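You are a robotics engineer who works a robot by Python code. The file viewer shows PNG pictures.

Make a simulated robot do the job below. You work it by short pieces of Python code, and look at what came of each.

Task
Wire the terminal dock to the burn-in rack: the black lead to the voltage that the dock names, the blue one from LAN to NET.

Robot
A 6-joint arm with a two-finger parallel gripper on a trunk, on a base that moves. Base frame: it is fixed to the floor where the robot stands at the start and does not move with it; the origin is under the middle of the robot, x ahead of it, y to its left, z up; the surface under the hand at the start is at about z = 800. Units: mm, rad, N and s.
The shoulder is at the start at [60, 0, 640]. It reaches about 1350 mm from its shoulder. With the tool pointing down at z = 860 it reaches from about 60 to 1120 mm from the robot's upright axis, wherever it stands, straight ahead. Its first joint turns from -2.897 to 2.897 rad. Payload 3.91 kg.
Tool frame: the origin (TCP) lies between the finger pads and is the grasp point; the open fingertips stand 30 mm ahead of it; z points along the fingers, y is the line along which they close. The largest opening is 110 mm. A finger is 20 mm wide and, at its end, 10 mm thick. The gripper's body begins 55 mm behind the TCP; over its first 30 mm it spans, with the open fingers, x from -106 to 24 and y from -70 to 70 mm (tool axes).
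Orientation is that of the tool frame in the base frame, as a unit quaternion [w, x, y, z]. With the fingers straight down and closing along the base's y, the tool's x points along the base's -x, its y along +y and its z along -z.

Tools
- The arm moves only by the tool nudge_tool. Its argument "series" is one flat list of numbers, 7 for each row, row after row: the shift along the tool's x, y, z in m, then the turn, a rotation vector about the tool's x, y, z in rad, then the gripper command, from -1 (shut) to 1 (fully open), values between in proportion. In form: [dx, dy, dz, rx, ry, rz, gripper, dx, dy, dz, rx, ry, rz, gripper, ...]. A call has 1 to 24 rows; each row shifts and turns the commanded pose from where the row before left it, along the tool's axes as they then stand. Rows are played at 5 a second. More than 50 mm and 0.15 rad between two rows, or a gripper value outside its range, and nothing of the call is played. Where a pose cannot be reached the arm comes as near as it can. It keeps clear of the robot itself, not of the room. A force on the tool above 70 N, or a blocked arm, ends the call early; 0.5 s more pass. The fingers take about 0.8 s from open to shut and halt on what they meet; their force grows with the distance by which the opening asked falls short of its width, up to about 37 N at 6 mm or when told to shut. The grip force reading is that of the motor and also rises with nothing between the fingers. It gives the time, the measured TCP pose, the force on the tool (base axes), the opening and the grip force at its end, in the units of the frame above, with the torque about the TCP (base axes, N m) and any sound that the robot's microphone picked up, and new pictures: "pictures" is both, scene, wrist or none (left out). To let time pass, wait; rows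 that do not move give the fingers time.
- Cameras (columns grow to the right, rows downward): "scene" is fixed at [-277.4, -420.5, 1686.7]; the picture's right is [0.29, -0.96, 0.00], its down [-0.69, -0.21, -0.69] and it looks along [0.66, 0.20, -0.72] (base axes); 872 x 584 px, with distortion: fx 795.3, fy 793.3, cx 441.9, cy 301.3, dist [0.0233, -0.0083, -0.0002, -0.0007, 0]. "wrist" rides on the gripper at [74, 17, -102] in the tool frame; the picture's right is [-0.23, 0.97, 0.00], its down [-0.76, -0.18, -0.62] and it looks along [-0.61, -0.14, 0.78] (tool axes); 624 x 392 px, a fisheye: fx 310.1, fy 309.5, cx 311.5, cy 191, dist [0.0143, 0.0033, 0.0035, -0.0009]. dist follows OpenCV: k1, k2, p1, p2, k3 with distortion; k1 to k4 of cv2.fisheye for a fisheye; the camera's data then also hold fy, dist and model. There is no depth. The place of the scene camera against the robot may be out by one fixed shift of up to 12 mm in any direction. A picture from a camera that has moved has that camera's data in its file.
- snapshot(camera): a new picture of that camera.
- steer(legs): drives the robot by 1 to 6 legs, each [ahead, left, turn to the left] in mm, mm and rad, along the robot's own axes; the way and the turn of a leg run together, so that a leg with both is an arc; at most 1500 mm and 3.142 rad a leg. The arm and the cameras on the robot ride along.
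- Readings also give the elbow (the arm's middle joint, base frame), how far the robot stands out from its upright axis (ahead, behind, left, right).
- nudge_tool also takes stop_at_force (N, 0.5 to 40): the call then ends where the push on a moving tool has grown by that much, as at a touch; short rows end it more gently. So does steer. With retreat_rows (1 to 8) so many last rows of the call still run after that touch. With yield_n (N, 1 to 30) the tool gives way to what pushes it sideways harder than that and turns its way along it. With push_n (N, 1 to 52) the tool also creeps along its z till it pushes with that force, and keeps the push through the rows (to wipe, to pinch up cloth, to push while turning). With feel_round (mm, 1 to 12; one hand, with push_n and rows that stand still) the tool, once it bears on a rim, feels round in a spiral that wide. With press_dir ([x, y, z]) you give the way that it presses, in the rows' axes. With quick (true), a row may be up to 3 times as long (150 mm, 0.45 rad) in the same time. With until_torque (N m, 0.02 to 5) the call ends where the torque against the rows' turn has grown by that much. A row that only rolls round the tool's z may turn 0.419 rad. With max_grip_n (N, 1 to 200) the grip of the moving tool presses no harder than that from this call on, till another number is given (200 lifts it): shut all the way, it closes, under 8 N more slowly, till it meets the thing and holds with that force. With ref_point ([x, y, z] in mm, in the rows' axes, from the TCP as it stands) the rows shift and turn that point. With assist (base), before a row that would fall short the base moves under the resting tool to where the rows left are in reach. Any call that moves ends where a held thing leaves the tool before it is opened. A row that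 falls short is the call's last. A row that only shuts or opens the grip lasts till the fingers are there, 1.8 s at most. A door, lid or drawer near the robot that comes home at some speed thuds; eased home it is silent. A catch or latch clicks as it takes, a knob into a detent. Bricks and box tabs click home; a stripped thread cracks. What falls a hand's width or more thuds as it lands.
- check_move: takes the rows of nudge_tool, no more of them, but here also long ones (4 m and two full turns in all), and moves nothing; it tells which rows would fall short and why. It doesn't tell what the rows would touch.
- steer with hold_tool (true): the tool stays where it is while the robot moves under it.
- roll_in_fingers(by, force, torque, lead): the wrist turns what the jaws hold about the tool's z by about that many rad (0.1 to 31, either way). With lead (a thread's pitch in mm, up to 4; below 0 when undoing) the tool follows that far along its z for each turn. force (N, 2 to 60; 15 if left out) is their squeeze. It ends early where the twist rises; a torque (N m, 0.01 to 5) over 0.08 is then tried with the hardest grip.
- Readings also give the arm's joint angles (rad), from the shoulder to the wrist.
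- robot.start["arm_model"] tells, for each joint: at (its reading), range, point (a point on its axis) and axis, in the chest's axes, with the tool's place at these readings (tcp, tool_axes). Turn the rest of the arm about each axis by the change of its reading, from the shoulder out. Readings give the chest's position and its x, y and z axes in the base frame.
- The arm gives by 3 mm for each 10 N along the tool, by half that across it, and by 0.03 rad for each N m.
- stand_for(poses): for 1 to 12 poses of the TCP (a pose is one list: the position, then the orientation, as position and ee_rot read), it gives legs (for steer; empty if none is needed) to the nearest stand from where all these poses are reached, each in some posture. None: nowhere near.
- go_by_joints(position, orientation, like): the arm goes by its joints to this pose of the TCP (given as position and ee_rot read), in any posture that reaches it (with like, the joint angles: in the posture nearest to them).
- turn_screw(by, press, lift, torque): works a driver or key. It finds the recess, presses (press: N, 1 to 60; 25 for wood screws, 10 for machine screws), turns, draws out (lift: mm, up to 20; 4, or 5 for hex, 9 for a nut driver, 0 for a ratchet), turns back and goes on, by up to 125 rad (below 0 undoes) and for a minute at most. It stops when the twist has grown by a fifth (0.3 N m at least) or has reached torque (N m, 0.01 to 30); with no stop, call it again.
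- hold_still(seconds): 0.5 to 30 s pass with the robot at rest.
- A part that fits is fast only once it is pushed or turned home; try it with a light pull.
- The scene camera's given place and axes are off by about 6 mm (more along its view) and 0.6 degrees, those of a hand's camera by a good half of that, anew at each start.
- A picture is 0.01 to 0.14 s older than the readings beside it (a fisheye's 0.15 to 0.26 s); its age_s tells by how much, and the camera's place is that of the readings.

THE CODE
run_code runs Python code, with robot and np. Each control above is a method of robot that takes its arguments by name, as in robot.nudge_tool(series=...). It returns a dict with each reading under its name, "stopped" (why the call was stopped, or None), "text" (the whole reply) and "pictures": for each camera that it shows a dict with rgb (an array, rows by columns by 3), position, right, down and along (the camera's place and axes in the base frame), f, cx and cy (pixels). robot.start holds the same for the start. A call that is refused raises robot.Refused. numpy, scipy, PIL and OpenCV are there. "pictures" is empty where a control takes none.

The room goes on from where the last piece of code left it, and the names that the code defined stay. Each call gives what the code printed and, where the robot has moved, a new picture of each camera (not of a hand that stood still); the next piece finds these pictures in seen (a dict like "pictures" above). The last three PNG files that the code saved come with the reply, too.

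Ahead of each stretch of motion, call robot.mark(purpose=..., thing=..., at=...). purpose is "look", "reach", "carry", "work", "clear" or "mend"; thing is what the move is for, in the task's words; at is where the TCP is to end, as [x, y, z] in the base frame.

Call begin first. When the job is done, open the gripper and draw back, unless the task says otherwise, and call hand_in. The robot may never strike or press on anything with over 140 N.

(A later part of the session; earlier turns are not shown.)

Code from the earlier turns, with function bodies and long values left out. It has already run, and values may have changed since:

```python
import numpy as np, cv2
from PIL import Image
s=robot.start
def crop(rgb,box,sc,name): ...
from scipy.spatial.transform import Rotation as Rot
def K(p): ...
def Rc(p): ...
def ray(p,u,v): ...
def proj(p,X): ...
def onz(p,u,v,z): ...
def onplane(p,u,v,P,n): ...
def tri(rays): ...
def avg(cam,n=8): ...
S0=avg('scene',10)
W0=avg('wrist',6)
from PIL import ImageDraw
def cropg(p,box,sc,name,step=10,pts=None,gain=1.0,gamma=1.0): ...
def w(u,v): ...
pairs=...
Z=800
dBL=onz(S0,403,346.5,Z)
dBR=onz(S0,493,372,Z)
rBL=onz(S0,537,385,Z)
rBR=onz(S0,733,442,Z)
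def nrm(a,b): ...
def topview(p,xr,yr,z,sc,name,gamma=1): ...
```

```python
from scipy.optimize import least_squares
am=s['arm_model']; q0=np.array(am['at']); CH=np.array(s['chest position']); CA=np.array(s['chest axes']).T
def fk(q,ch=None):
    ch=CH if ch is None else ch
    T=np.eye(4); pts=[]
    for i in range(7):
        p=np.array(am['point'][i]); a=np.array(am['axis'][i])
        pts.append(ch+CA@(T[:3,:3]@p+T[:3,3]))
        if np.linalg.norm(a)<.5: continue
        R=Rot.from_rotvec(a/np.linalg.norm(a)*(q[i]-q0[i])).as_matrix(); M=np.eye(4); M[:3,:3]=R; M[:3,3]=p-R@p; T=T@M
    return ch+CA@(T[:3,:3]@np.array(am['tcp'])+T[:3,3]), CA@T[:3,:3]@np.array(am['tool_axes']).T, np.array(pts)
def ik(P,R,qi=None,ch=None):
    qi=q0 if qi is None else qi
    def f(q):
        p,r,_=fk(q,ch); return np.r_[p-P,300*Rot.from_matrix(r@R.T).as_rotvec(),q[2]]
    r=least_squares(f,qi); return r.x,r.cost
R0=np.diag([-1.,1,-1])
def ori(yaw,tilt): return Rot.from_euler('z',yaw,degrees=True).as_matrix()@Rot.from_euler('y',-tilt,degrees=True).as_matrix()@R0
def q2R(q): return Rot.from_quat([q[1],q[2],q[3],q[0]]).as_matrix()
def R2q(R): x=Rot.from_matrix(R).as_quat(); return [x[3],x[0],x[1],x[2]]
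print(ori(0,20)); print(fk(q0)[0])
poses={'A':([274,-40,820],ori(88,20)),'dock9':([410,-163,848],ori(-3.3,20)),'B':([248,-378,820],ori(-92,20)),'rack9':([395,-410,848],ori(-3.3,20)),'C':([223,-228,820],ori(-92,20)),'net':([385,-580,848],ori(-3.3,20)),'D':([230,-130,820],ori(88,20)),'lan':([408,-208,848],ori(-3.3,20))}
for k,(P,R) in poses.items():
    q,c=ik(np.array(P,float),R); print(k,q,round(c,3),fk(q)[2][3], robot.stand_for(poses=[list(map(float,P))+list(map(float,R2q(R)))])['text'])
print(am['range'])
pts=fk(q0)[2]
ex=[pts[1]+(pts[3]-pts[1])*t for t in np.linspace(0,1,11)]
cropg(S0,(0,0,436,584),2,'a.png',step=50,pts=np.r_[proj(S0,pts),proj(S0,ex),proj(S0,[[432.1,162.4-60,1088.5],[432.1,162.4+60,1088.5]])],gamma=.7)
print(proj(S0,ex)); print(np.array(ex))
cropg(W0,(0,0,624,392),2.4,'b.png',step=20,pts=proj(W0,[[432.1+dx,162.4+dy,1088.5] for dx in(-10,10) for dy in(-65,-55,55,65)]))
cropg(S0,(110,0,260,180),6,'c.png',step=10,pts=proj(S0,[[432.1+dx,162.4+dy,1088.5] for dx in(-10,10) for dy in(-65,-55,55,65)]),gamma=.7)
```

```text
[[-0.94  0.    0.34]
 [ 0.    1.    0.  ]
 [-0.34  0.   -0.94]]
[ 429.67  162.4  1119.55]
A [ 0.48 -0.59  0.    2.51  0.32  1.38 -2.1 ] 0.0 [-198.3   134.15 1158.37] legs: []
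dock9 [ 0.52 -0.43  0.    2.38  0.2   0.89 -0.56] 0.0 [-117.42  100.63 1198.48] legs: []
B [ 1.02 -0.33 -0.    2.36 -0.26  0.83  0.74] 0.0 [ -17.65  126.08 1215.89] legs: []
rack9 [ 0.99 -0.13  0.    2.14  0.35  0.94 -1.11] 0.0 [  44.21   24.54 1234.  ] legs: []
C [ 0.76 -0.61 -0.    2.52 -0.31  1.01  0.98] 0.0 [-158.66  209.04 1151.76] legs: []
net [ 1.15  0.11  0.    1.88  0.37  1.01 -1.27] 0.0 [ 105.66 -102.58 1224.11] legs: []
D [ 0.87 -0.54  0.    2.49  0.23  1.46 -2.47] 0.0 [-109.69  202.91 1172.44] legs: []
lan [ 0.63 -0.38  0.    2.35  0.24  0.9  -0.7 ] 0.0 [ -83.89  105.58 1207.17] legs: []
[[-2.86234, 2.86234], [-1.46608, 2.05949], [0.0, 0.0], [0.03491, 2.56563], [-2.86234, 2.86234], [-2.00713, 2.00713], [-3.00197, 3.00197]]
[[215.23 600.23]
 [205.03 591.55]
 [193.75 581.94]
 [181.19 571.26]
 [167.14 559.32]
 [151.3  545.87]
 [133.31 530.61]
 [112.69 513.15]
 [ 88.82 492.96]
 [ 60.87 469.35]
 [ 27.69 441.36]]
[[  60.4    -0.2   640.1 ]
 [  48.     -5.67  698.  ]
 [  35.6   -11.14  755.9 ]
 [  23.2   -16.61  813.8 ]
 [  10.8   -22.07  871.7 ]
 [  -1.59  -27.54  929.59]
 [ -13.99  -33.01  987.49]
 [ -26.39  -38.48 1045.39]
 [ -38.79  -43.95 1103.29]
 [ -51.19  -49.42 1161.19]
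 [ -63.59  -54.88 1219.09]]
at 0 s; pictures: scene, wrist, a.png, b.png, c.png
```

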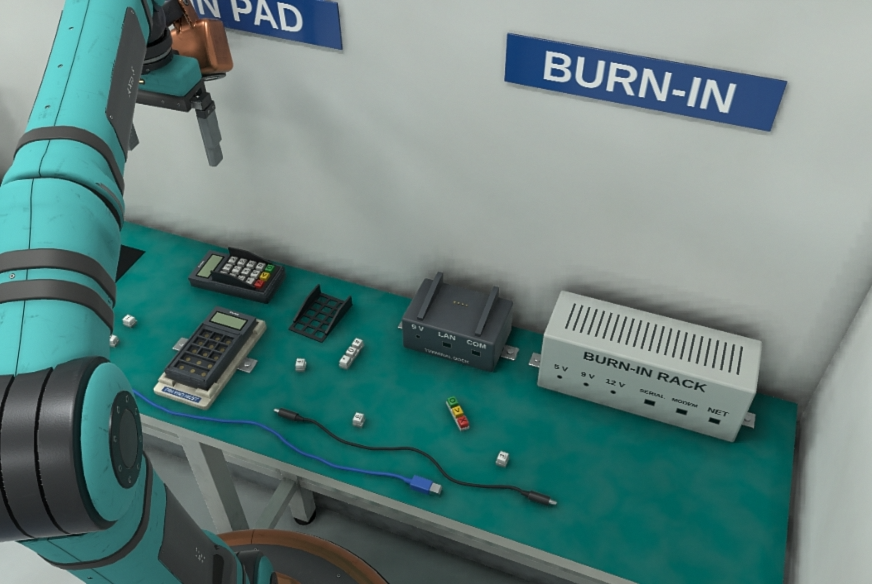

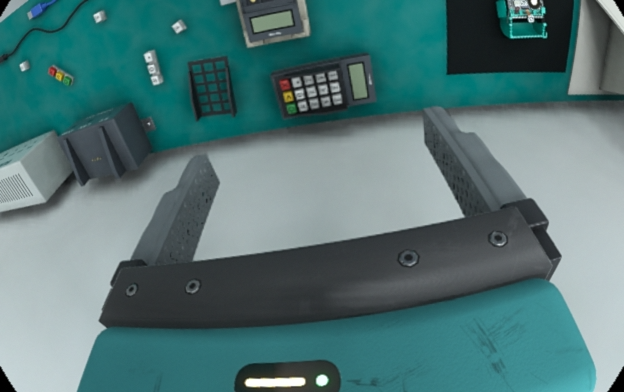

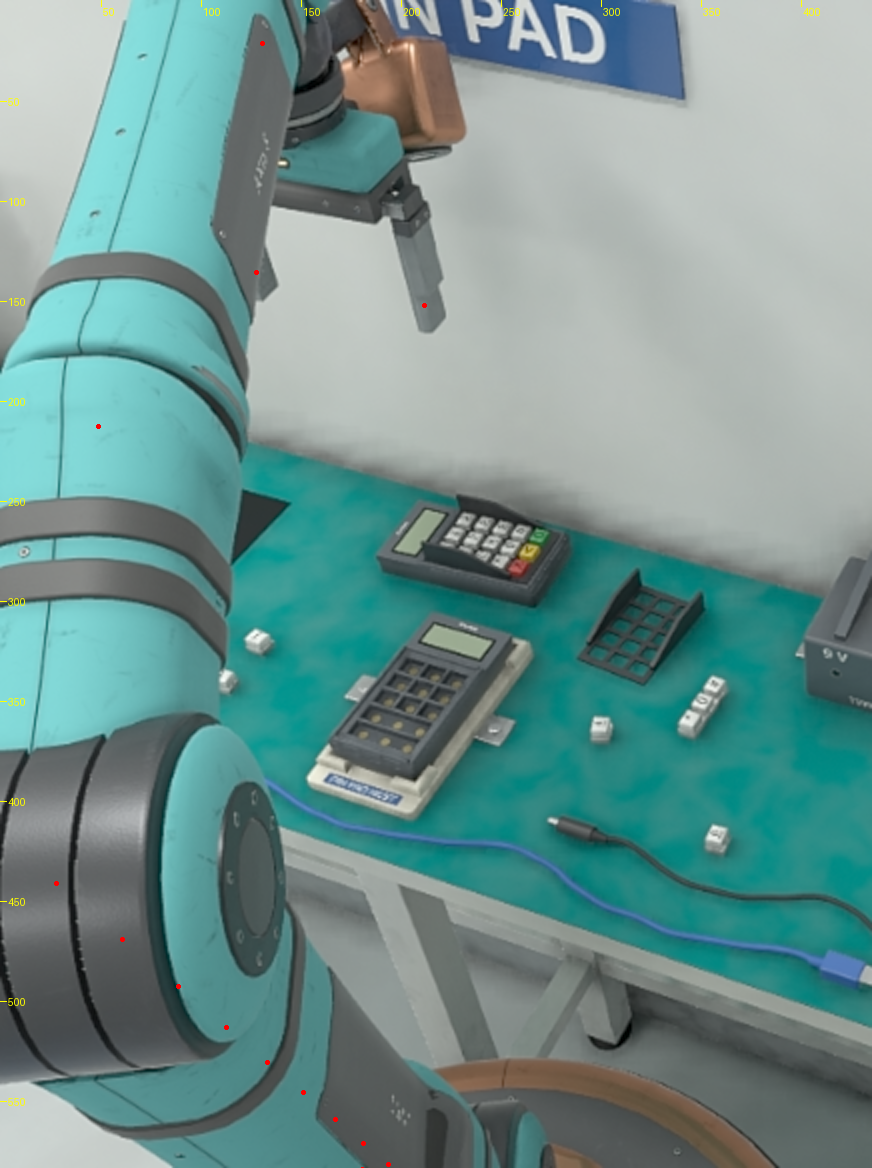

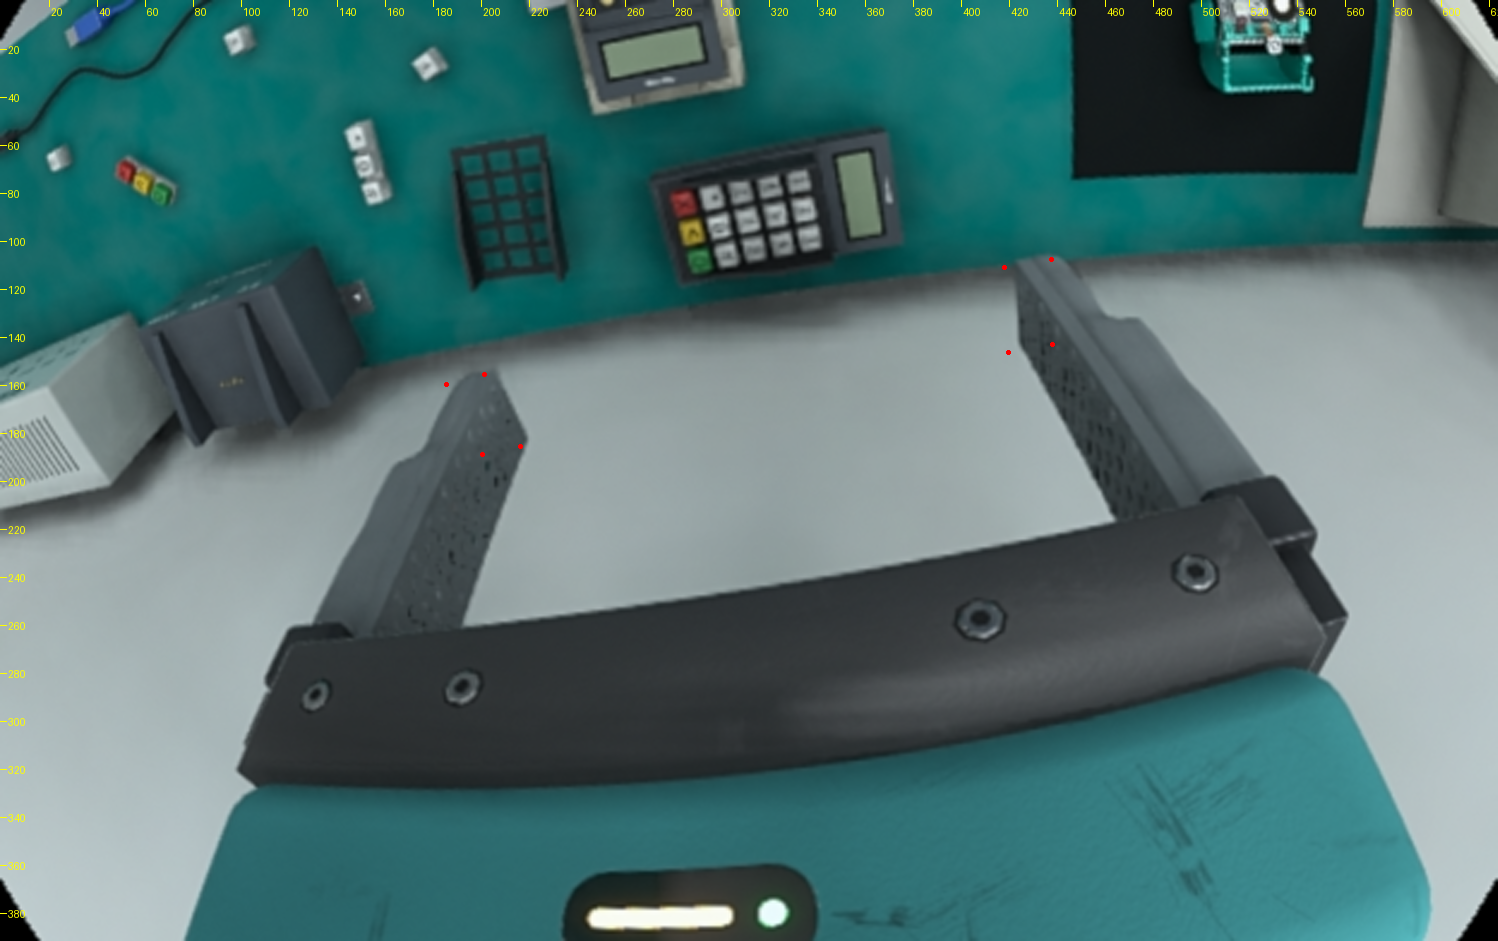

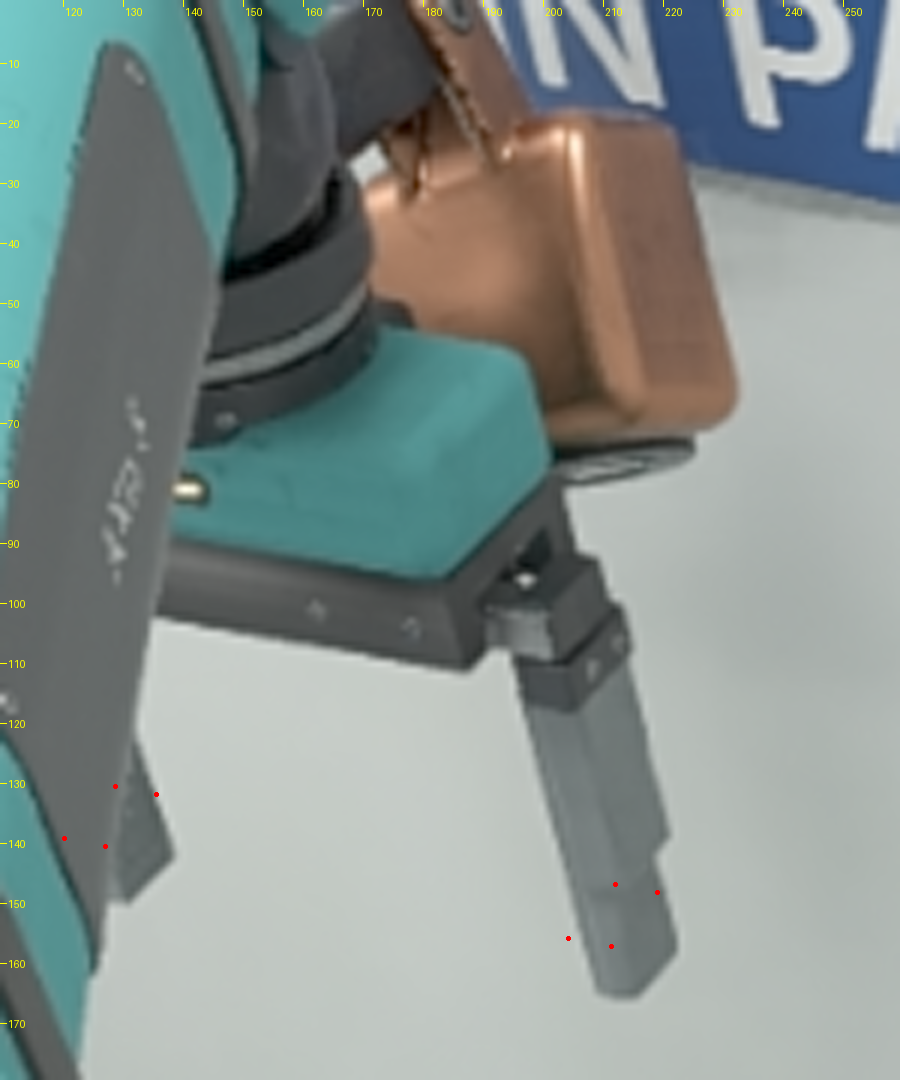

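```python
from scipy.interpolate import PchipInterpolator, CubicSpline
ST={'r':s,'cmdP':np.array(s['position'],float),'cmdR':q2R(s['ee_rot']),'open':110.}
LOG=[]
def cur(): return np.array(ST['r']['position'],float), q2R(ST['r']['ee_rot'])
def ytr(R):
    e=Rot.from_matrix(R@R0.T).as_euler('ZYX',degrees=True); return np.array([e[0],-e[1],e[2]])
def ori3(a): return Rot.from_euler('ZYX',[a[0],-a[1],a[2] if len(a)>2 else 0],degrees=True).as_matrix()@R0
def gcmd(o): return float(np.clip(o/55-1,-1,1))
def rows_from(P,R,seq):
    out=[]
    for p,r,o in seq:
        out.append(list(R.T@(p-P)/1000)+list(Rot.from_matrix(R.T@r).as_rotvec())+[gcmd(o)]); P,R=p,r
    return out
def path(wps,opening=None,v=35,w=0.12,start=None,nmin=2):
    # wps: list of [x,y,z,yaw,tilt(,roll)] ; smooth spline, eased
    P,R=cur() if start is None else start
    pts=np.array([np.r_[P,ytr(R)]]+[list(a)+[0]*(6-len(a)) for a in wps],float)
    def dist(a): 
        d=np.diff(a,axis=0); return np.maximum(np.linalg.norm(d[:,:3],axis=1)/v,np.radians(np.linalg.norm(d[:,3:],axis=1))/w)+1e-6
    t=np.r_[0,np.cumsum(dist(pts))]
    f=PchipInterpolator(t,pts); fine=f(np.linspace(0,t[-1],400)); L=np.r_[0,np.cumsum(dist(fine))]
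    n=max(nmin,int(np.ceil(L[-1]+1.5)))
    wts=np.ones(n)
    if n>=3: wts[0]=wts[-1]=.45
    if n>=6: wts[1]=wts[-2]=.8
    ss=np.cumsum(wts)/wts.sum()
    o0=ST['open']; o1=o0 if opening is None else opening
    seq=[]
    for u in ss:
        a=np.array([np.interp(u*L[-1],L,fine[:,k]) for k in range(6)]); seq.append((a[:3],ori3(a[3:]),o1))
    return rows_from(P,R,seq)
def show(r):
    print('t',r.get('time'),'pos',r['position'],'ytr',ytr(q2R(r['ee_rot'])),'F',r['wrist_force'],'T',r['ft_torque'],'w',r['width'],'gf',r['grip_force'],'stop',r['stopped'])
    known=('time','position','ee_rot','wrist_force','ft_torque','width','grip_force','joint angles','elbow','robot x','stands out','chest')
    for l in r['text'].split('\n'):
        if not l.startswith(known): print('   >',l)
def run(rows,**kw):
    assert len(rows)<=24,len(rows)
    r=robot.nudge_tool(series=[float(x) for row in rows for x in row],**kw)
    for row in rows:
        ST['cmdP']=ST['cmdP']+ST['cmdR']@np.array(row[:3])*1000; ST['cmdR']=ST['cmdR']@Rot.from_rotvec(row[3:6]).as_matrix()
    ST['open']=(rows[-1][6]+1)*55; ST['r']=r; LOG.append(r); show(r); return r
def chk(rows): print(len(rows),robot.check_move(series=[float(x) for row in rows for x in row])['text'])
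V={0:dict(W=W0,S=S0,r=s)}
def look(k,n=6):
    V[k]=dict(W=avg('wrist',n),S=avg('scene',n),r=ST['r']); return V[k]['W'],V[k]['S']
rows=path([[330,20,1040,55,14],[288,-48,950,88,20]],opening=30)
chk(rows)
robot.mark(purpose='reach',thing='black lead, plug for the dock',at=[286,-42,832])
r=run(rows); print(ST['cmdP'],ytr(ST['cmdR']))
W1,S1=look(1)
cropg(W1,(0,0,624,392),2.4,'a.png',step=20)
topview(W1,(180,480),(-120,400),805,2.6,'b.png');
```

```text
15 every row is in reach
t 3.7 pos [287.6, -45.5, 951.0] ytr [87.81 19.79 -0.19] F [-0.3, -0.3, -0.1] T [0.0, 0.01, 0.0] w 29.5 gf 0.0 stop None
   > joints allow a turn about the tool's z of: [4.887, -0.873]
[288. -48. 950.] [88. 20.  0.]
at 4 s; pictures: scene, wrist, a.png, b.png
```

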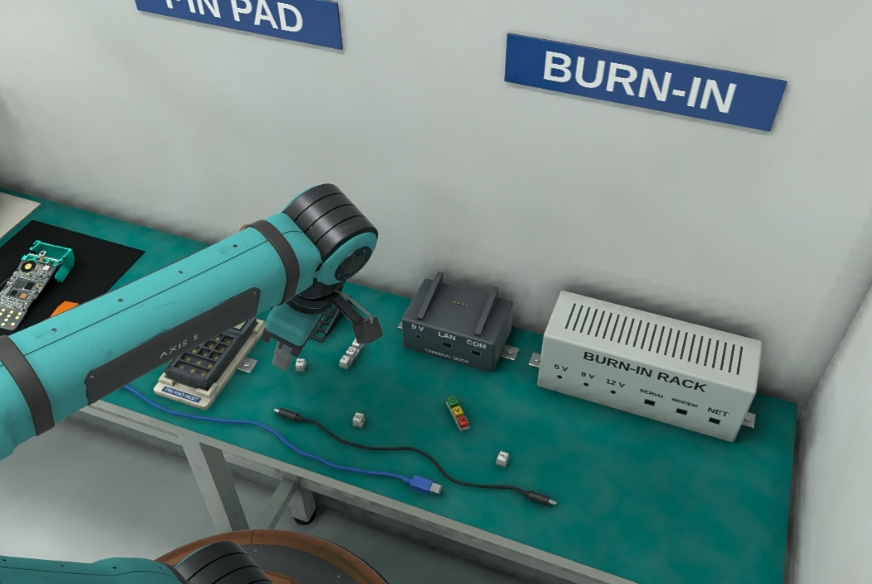

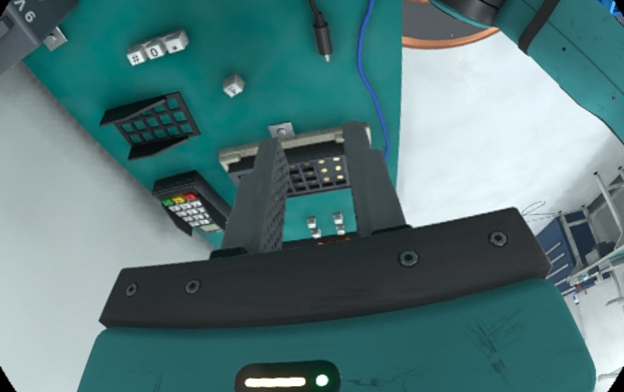

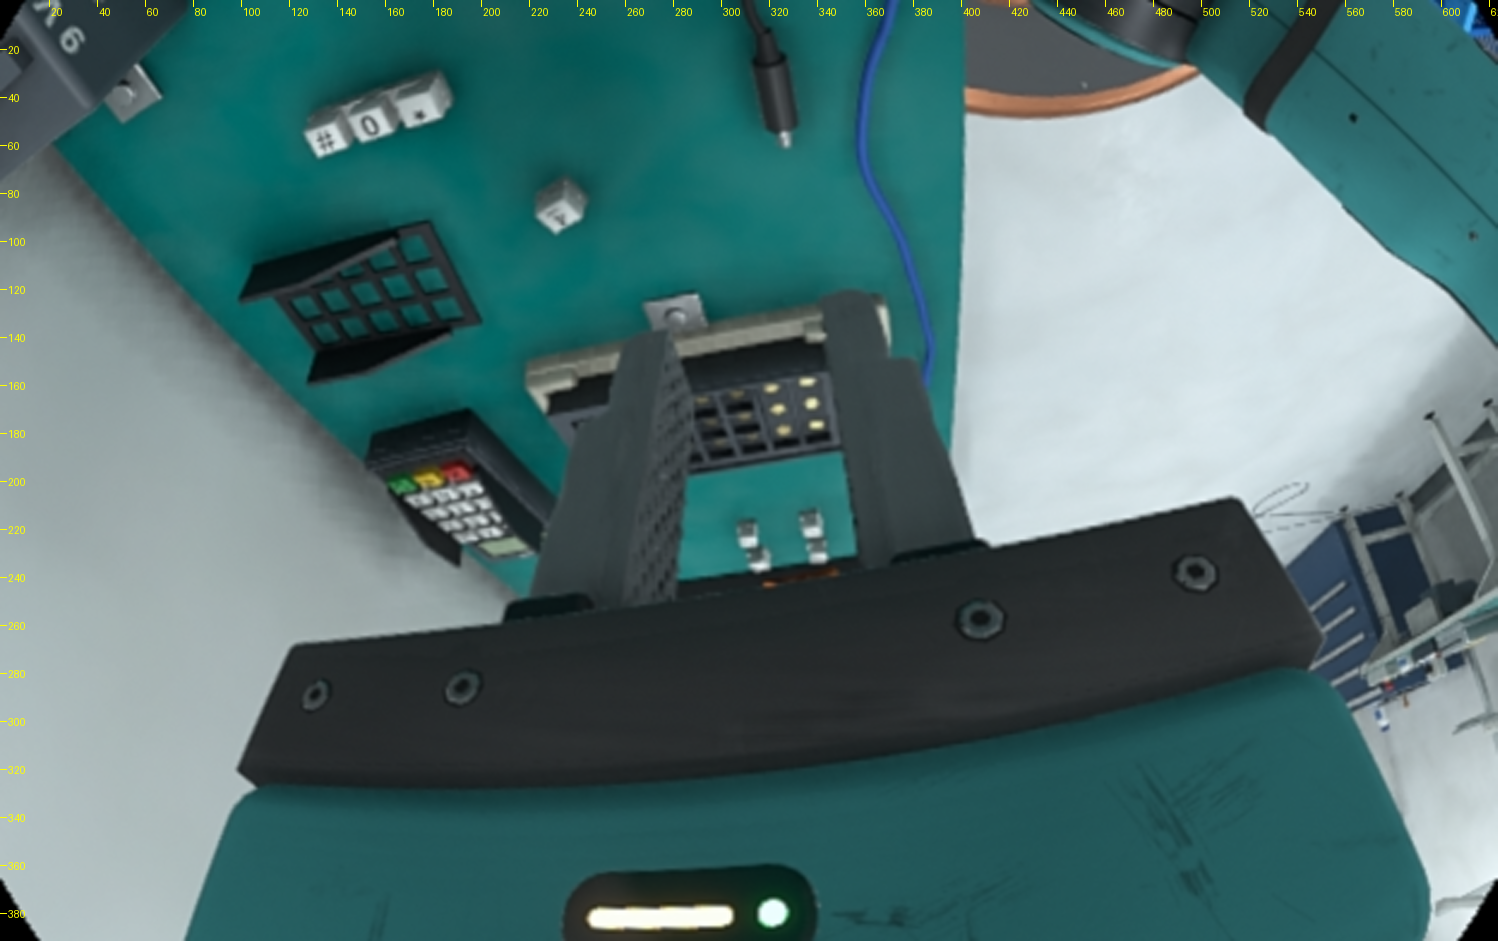

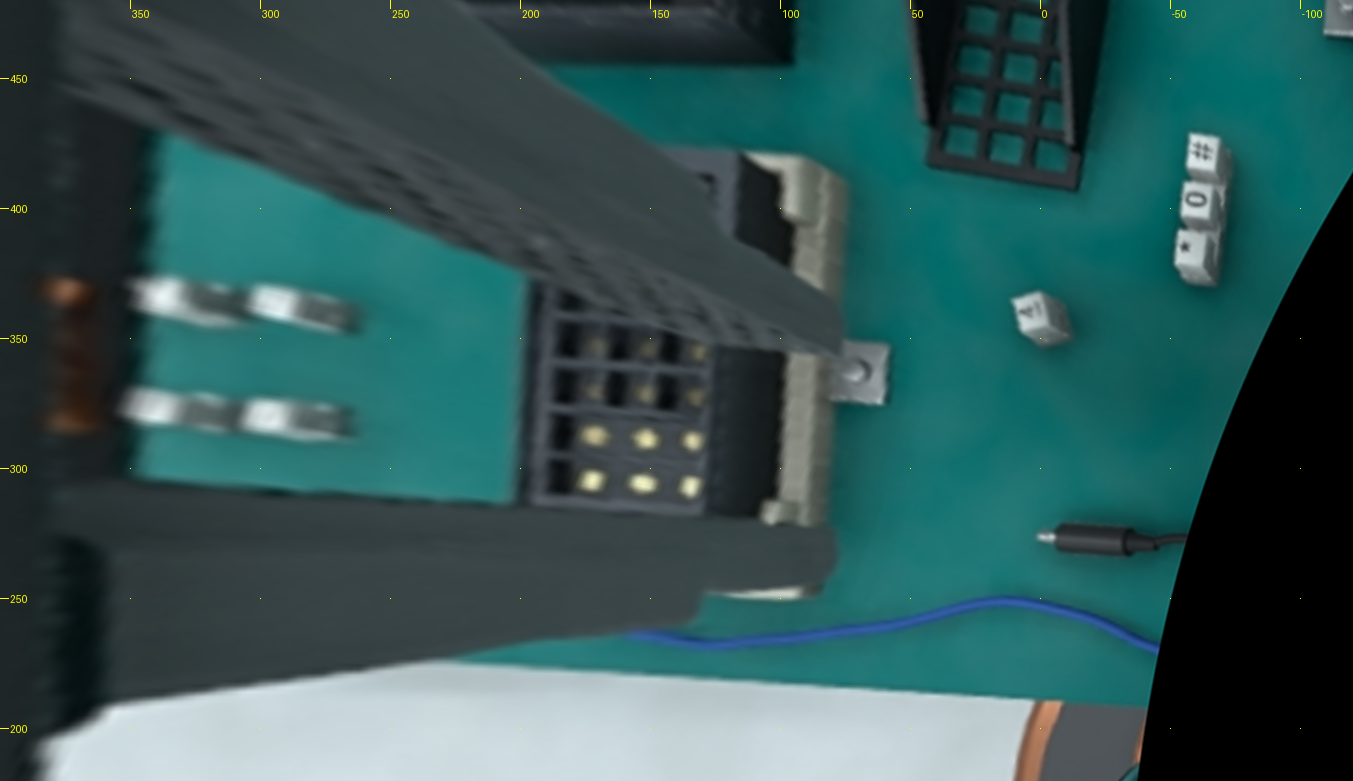

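```python
cropg(W1,(100,0,380,190),5.4,'a.png')
cropg(S0,(150,270,380,430),6.4,'b.png',gamma=.8)
cropg(W0,(110,0,380,150),5.5,'c.png')
print(V[1]['r']['text']); print({k:v for k,v in W1.items() if not k.startswith('rgb')})
for k in (0,1):
    r=V[k]['r']; R=q2R(r['ee_rot']); print(R.T@(V[k]['W']['position']-np.array(r['position'])), np.round(R.T@Rc(V[k]['W']),4).tolist())
```

```text
time: 3.7
position: [287.6, -45.5, 951.0]
ee_rot: [0.125, -0.683, 0.71, 0.118]
wrist_force: [-0.3, -0.3, -0.1]
ft_torque: [0.0, 0.01, 0.0]
width: 29.5
grip_force: 0.0
joint angles: [0.48, -0.6, 0.0, 2.276, 0.316, 1.614, -2.025]
elbow: [-203.2, 140.7, 1156.0]
joints allow a turn about the tool's z of: [4.887, -0.873]
robot x, y, heading: [2.0, 0.7, -0.006]
stands out: [360.0, 305.0, 305.0, 305.0]
chest position: [60.2, 0.6, 640.6]
chest axes: [[1.0, 0.0, -0.0003], [0.0, 1.0, -0.0004], [0.0003, 0.0004, 1.0]]
{'position': array([ 265.1, -148.9, 1021.6]), 'right': array([-0.97,  0.25,  0.07]), 'down': array([0.19, 0.5 , 0.85]), 'along': array([ 0.18,  0.83, -0.53]), 'f': 310.1, 'cx': 311.5, 'cy': 191.0, 'fy': 309.5, 'dist': array([ 0.01,  0.  ,  0.  , -0.  ]), 'model': 'fisheye', 'age_s': 0.238}
[  76.3    18.9  -100.95] [[-0.2276, -0.7599, -0.6088], [0.9738, -0.1778, -0.1421], [-0.0003, -0.6252, 0.7805]]
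[  74.12   18.19 -101.77] [[-0.2263, -0.7599, -0.6094], [0.9741, -0.177, -0.141], [-0.0007, -0.6255, 0.7802]]
at 4 s; pictures: a.png, b.png, c.png
```

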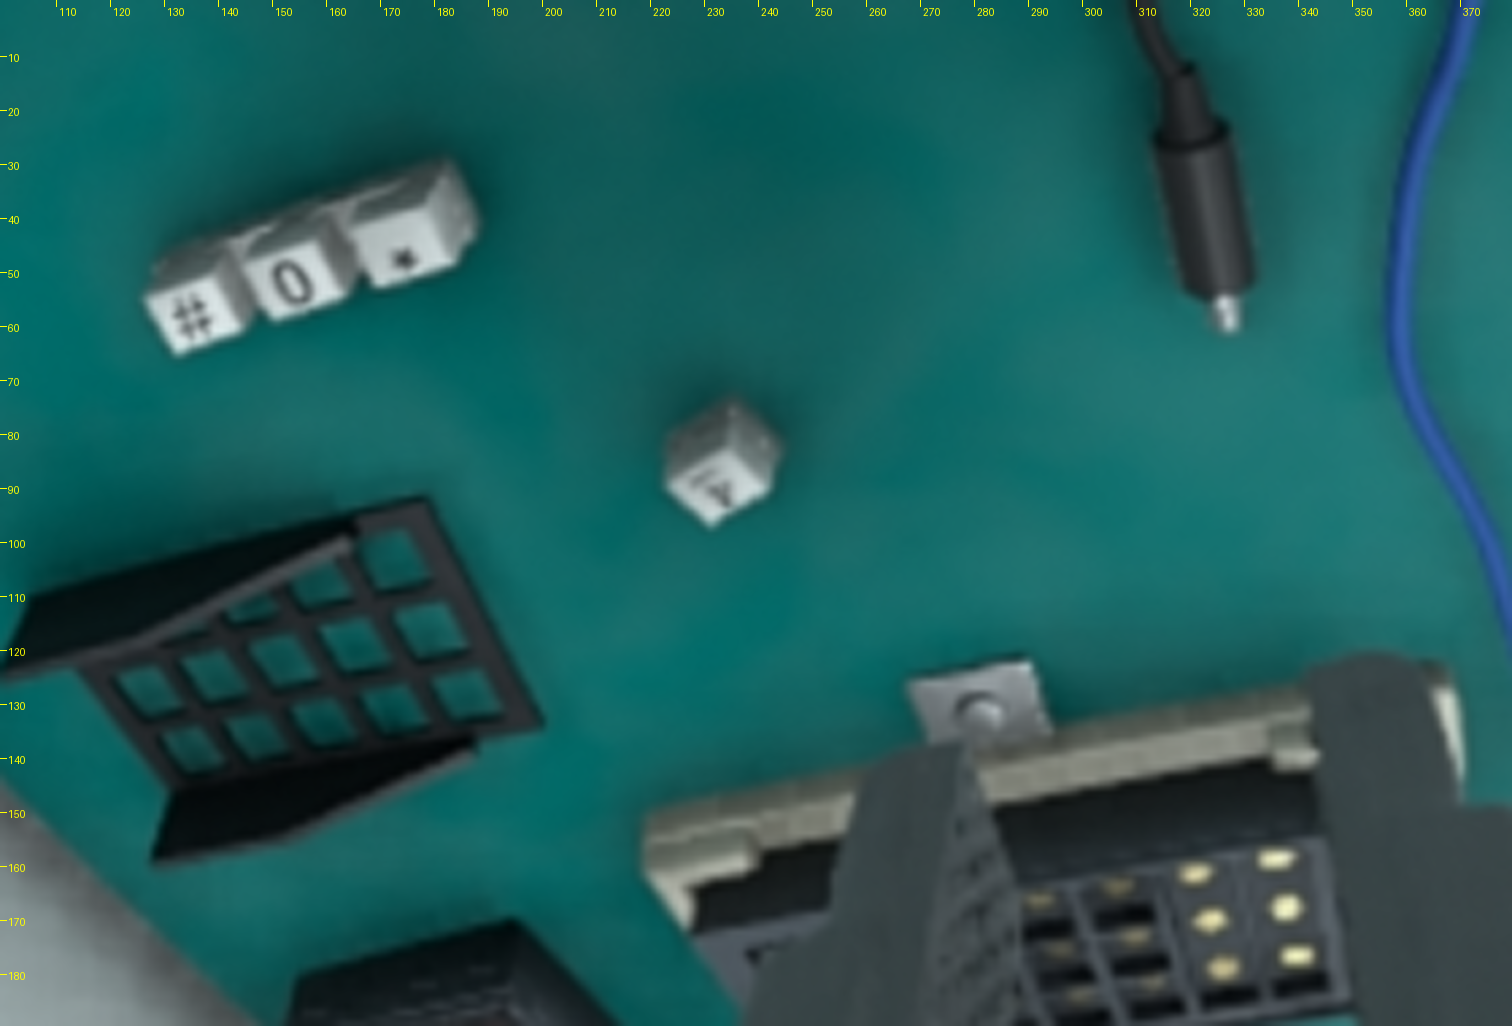

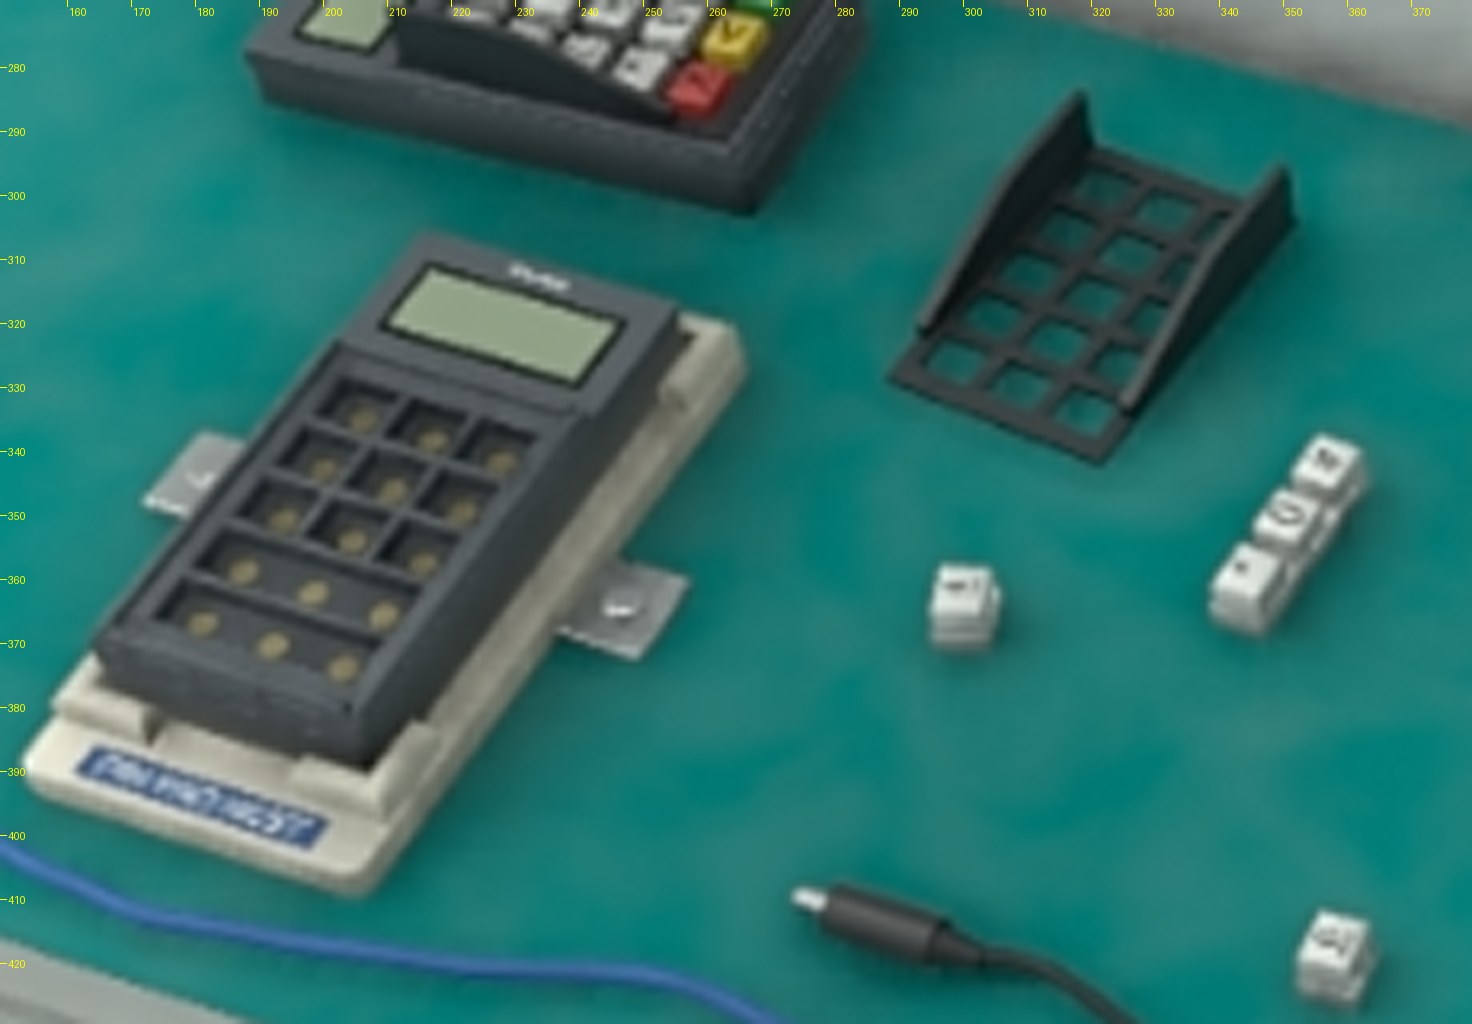

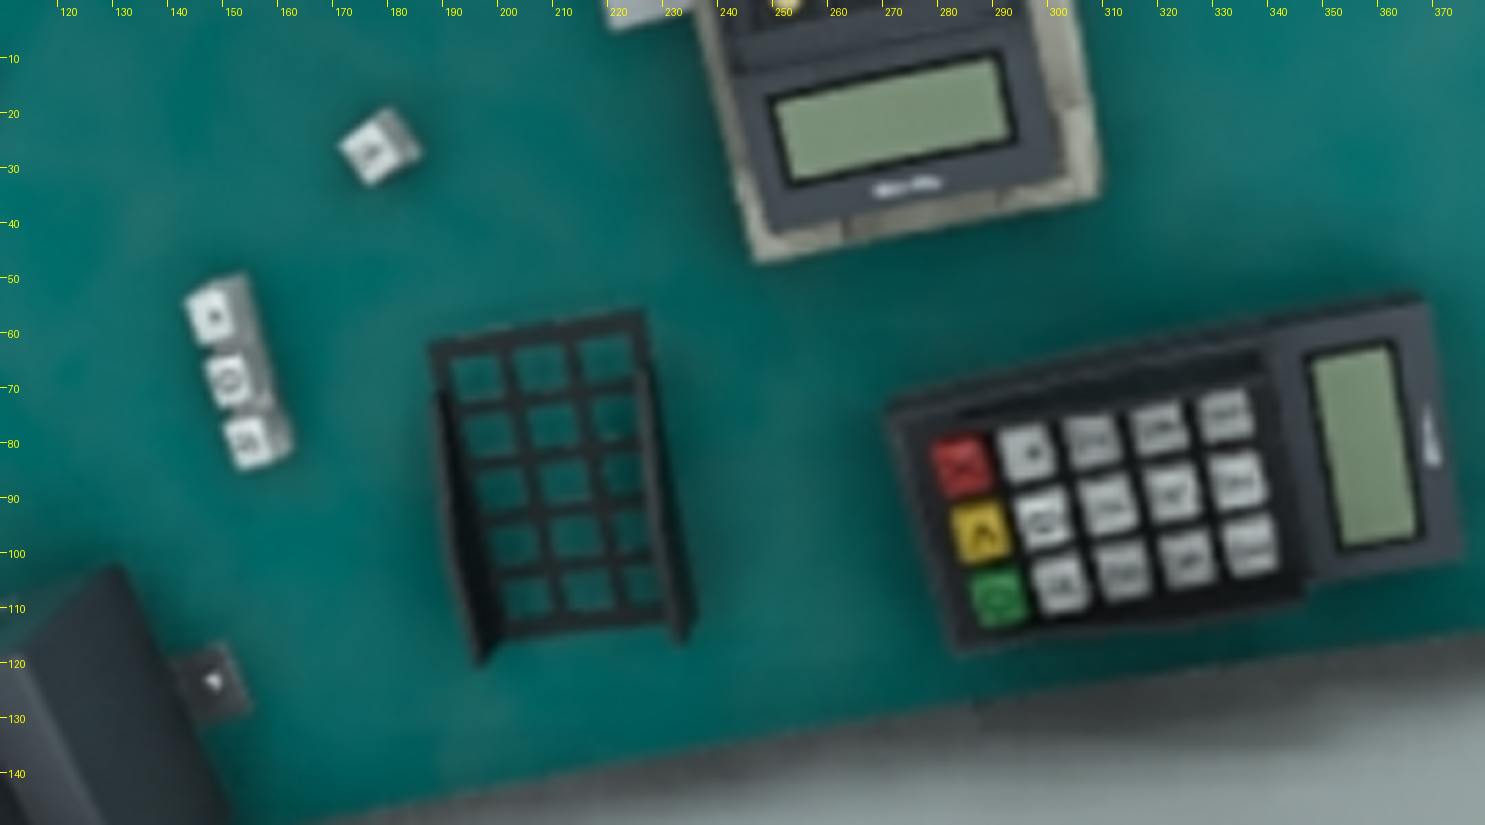

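```python
def px(box0,sc): return lambda X,Y:(box0[0]+X/sc-.5,box0[1]+Y/sc-.5)
a=px((100,0),5.4); b=px((150,270),6.4); c=px((110,0),5.5)
OBS={}  # name -> {view:(u,v)}
def ob(n,**kw): OBS.setdefault(n,{}).update(kw)
ob('hash',W1=a(193,317),S=b(1327,461),W0=c(247,441))
ob('zero',W1=a(292,283),S=b(1287,515),W0=c(229,380))
ob('star',W1=a(404,259),S=b(1241,568),W0=c(214,317))
ob('k4',W1=a(719,486),S=b(962,586),W0=c(370,154))
ob('gridFR',W1=a(429,497),S=b(1102,464),W0=c(428,344))
ob('gridFL',W1=a(545,724),S=b(886,378),W0=c(644,309))
ob('gridTL',W1=a(152,863),S=b(1080,90),W0=c(682,644))
ob('hole12',W1=a(432,630),S=b(1019,387),W0=c(541,368))
ob('hole32',W1=a(285,660),S=b(1093,297),W0=c(565,480))
ob('hole52',W1=a(150,691),S=b(1164,212),W0=c(587,590))
ob('tabB',W1=a(908,683),S=b(690,579),W0=c(610,31))
ob('tabF',W1=a(1032,661),S=b(638,656))
ob('g1',W1=a(1276,859),S=b(343,668)); ob('g2',W1=a(1286,908),S=b(272,646)); ob('g3',W1=a(1296,956),S=b(202,624)); ob('g5',W1=a(1211,920),S=b(314,594))
ob('Atip',W1=a(1229,329),S=b(795,895))
ob('k2',S=b(1332,941),W0=w(390,70)); ob('k3',S=(502.5,455.7),W0=w(91,268)); ob('yellow',S=(457,409.5),W0=w(235,306)); ob('pins',S=(460,303),W0=w(385,637))
ob('lcd1',S=b(430,267),W0=c(1010,139)); ob('lcd2',S=b(618,323),W0=c(794,181)); ob('lcd3',S=b(576,382),W0=c(775,103));ob('lcd4',S=b(386,323),W0=c(994,58))
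ob('dockBL',S=(403,346.5),W0=c(120,564))
d=px((0,0),2.4); e=px((110,0),6)
# tool-frame marks: (view, tool point, pixel)
TOBS=[('W0',[10,-55,30],d(497,369)),('W0',[-10,-55,30],d(528,438)),('W0',[10,55,30],d(1017,260)),('W0',[-10,55,30],d(1021,343)),
      ('W1',[10,-14.8,30],a(968,738)),('W1',[10,14.8,30],a(1304,667))]
SOBS=[(0,[10,-55,30],e(597,992)),(0,[10,55,30],e(128,903)),(0,[-10,55,30],e(175,858))]
CT=np.array([74,17,-102.]); RT=np.array([[-0.227,-0.7599,-0.6091],[0.974,-0.1774,-0.1416],[0,-0.6253,0.7804]]); u_,_,vt_=np.linalg.svd(RT); RT=u_@vt_
def camtool(k):
    p=V[k]['W']; R=Rc(p)@RT.T; return p['position']-R@CT,R
def fkq(k): return fk(np.array(V[k]['r']['joint angles']),np.array([60,0,640.]))[:2]
def setcam(p,pos,R):
    q=dict(p); q['position']=pos; q['right'],q['down'],q['along']=R.T; return q
CAL={'m':np.zeros(6),'s':np.zeros(6),'v':{}}
def toolpose(k,cal=None):
    cal=cal or CAL; P,R=camtool(k); e_=cal['v'].get(k,np.zeros(6)); return P+e_[:3],Rot.from_rotvec(e_[3:]/1000).as_matrix()@R
def cam(name,cal=None,k=0):
    cal=cal or CAL
    if name=='S': return setcam(V[k]['S'],S0['position']+cal['s'][:3],Rot.from_rotvec(cal['s'][3:]/1000).as_matrix()@Rc(S0))
    k=int(name[1:]); P,R=toolpose(k,cal)
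    return setcam(V[k]['W'],P+R@(CT+cal['m'][:3]),R@Rot.from_rotvec(cal['m'][3:]/1000).as_matrix()@RT)
LM={}
def BA(sp=0.6,sr=1.0,verbose=True):
    names=[n for n in OBS if len(OBS[n])>=2]; ks=sorted({int(v[1:]) for n in names for v in OBS[n] if v!='S'})
    X0=[tri([ray(cam(v),*uv) for v,uv in OBS[n].items()])[0] for n in names]
    def unpack(x):
        return {'m':x[:6],'s':x[6:12],'v':{k:x[12+6*i:18+6*i] for i,k in enumerate(ks)}},x[12+6*len(ks):].reshape(-1,3)
    views=['S']+['W%d'%k for k in ks]; idx={v:[i for i,n in enumerate(names) if v in OBS[n]] for v in views}
    def f(x,rep=False):
        cal,X=unpack(x); res=[]
        for v in views:
            e_=proj(cam(v,cal),X[idx[v]])-np.array([OBS[names[i]][v] for i in idx[v]]); res.append(e_.ravel()/.4)
            if rep: print(v,'rms',e_.std().round(2),[(names[i],e_[j].round(1).tolist()) for j,i in enumerate(idx[v]) if np.abs(e_[j]).max()>.9])
        for v,t,uv in TOBS:
            P,R=toolpose(int(v[1:]),cal); e_=proj(cam(v,cal),P+R@t)[0]-uv; res.append(e_/1.0)
            if rep: print('  tool',v,t,e_)
        for k,t,uv in SOBS:
            P,R=toolpose(k,cal); e_=proj(cam('S',cal),P+R@t)[0]-uv; res.append(e_/.7)
            if rep: print('  toolS',k,t,e_)
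        res+=[cal['m'][:3]/2.5,cal['m'][3:]/5,cal['s'][:3]/8,cal['s'][3:]/8]+[np.r_[e_[:3]/sp,e_[3:]/sr] for e_ in cal['v'].values()]
        return np.concatenate(res)
    x0=np.r_[CAL['m'],CAL['s'],np.concatenate([CAL['v'].get(k,np.zeros(6)) for k in ks]),np.ravel(X0)]
    r=least_squares(f,x0,loss='soft_l1',f_scale=2); cal,X=unpack(r.x); CAL.update(cal); LM.update(zip(names,X))
    if verbose: f(r.x,True); print(CAL)
BA()
for n in LM: print(n,LM[n])
for k in V: print(k,V[k]['r']['position'],camtool(k)[0],fkq(k)[0],ytr(camtool(k)[1]),ytr(fkq(k)[1]))
```

```text
S rms 0.16 []
W0 rms 0.14 []
W1 rms 0.13 []
  tool W0 [10, -55, 30] [-0.35 -0.49]
  tool W0 [-10, -55, 30] [1.38 0.68]
  tool W0 [10, 55, 30] [-0.56  0.22]
  tool W0 [-10, 55, 30] [-0.61  1.1 ]
  tool W1 [10, -14.8, 30] [ 1.12 -0.89]
  tool W1 [10, 14.8, 30] [-0.7  -0.32]
  toolS 0 [10, -55, 30] [-0.89  0.35]
  toolS 0 [10, 55, 30] [-0.38 -0.02]
  toolS 0 [-10, 55, 30] [ 0.29 -1.09]
{'m': array([ 1.6 , -0.17, -0.07,  3.  ,  1.91,  3.36]), 's': array([-3.45, 13.31,  0.46,  0.58, -7.99, -6.19]), 'v': {0: array([-0.38, -0.03, -0.12, -0.09,  0.37,  0.27]), 1: array([ 0.4 , -0.03,  0.11,  0.26, -0.1 , -0.27])}}
hash [416.36 -68.48 813.67]
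zero [398.95 -66.02 813.39]
star [381.27 -62.14 813.75]
k4 [357.95  -4.68 812.89]
gridFR [410.46 -14.19 800.68]
gridFL [420.63  44.15 800.5 ]
gridTL [505.53  28.79 819.84]
hole12 [426.85  12.99 801.1 ]
hole32 [458.22   7.68 800.99]
hole52 [489.44   2.07 801.4 ]
tabB [350.53  59.33 801.49]
tabF [326.67  60.89 802.07]
g1 [292.97 111.1  820.44]
g2 [294.36 129.17 819.68]
g3 [295.51 146.84 819.87]
g5 [309.96 127.5  819.98]
Atip [275.51  -1.53 804.47]
k2 [ 292.12 -118.03  812.66]
k3 [ 288.65 -318.4   811.58]
yellow [ 341.18 -242.23  812.93]
pins [ 486.55 -204.19  865.23]
lcd1 [400.95 145.66 827.58]
lcd2 [397.46  96.28 827.42]
lcd3 [378.69  97.38 826.81]
lcd4 [382.06 146.88 827.53]
dockBL [ 436.8  -132.78  801.4 ]
0 [432.1, 162.4, 1118.5] [ 429.77  164.26 1117.44] [ 428.6   162.66 1119.52] [-0.04 -0.12  0.  ] [ 0.   -0.01 -0.01]
1 [287.6, -45.5, 951.0] [286.31 -45.45 950.77] [286.4  -46.84 951.75] [87.85 19.81 -0.18] [88.01 19.97 -0.29]
at 4 s; pictures: none, as the robot has not moved
```

```python
topview(cam('W1'),(235,305),(-70,20),805,12,'a.png',gamma=.7);
topview(cam('S'),(235,305),(-70,20),805,12,'b.png',gamma=.7);
topview(cam('S',k=1),(150,560),(-720,400),803,1.35,'c.png',gamma=.8);
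```

```text
at 4 s; pictures: a.png, b.png, c.png
```

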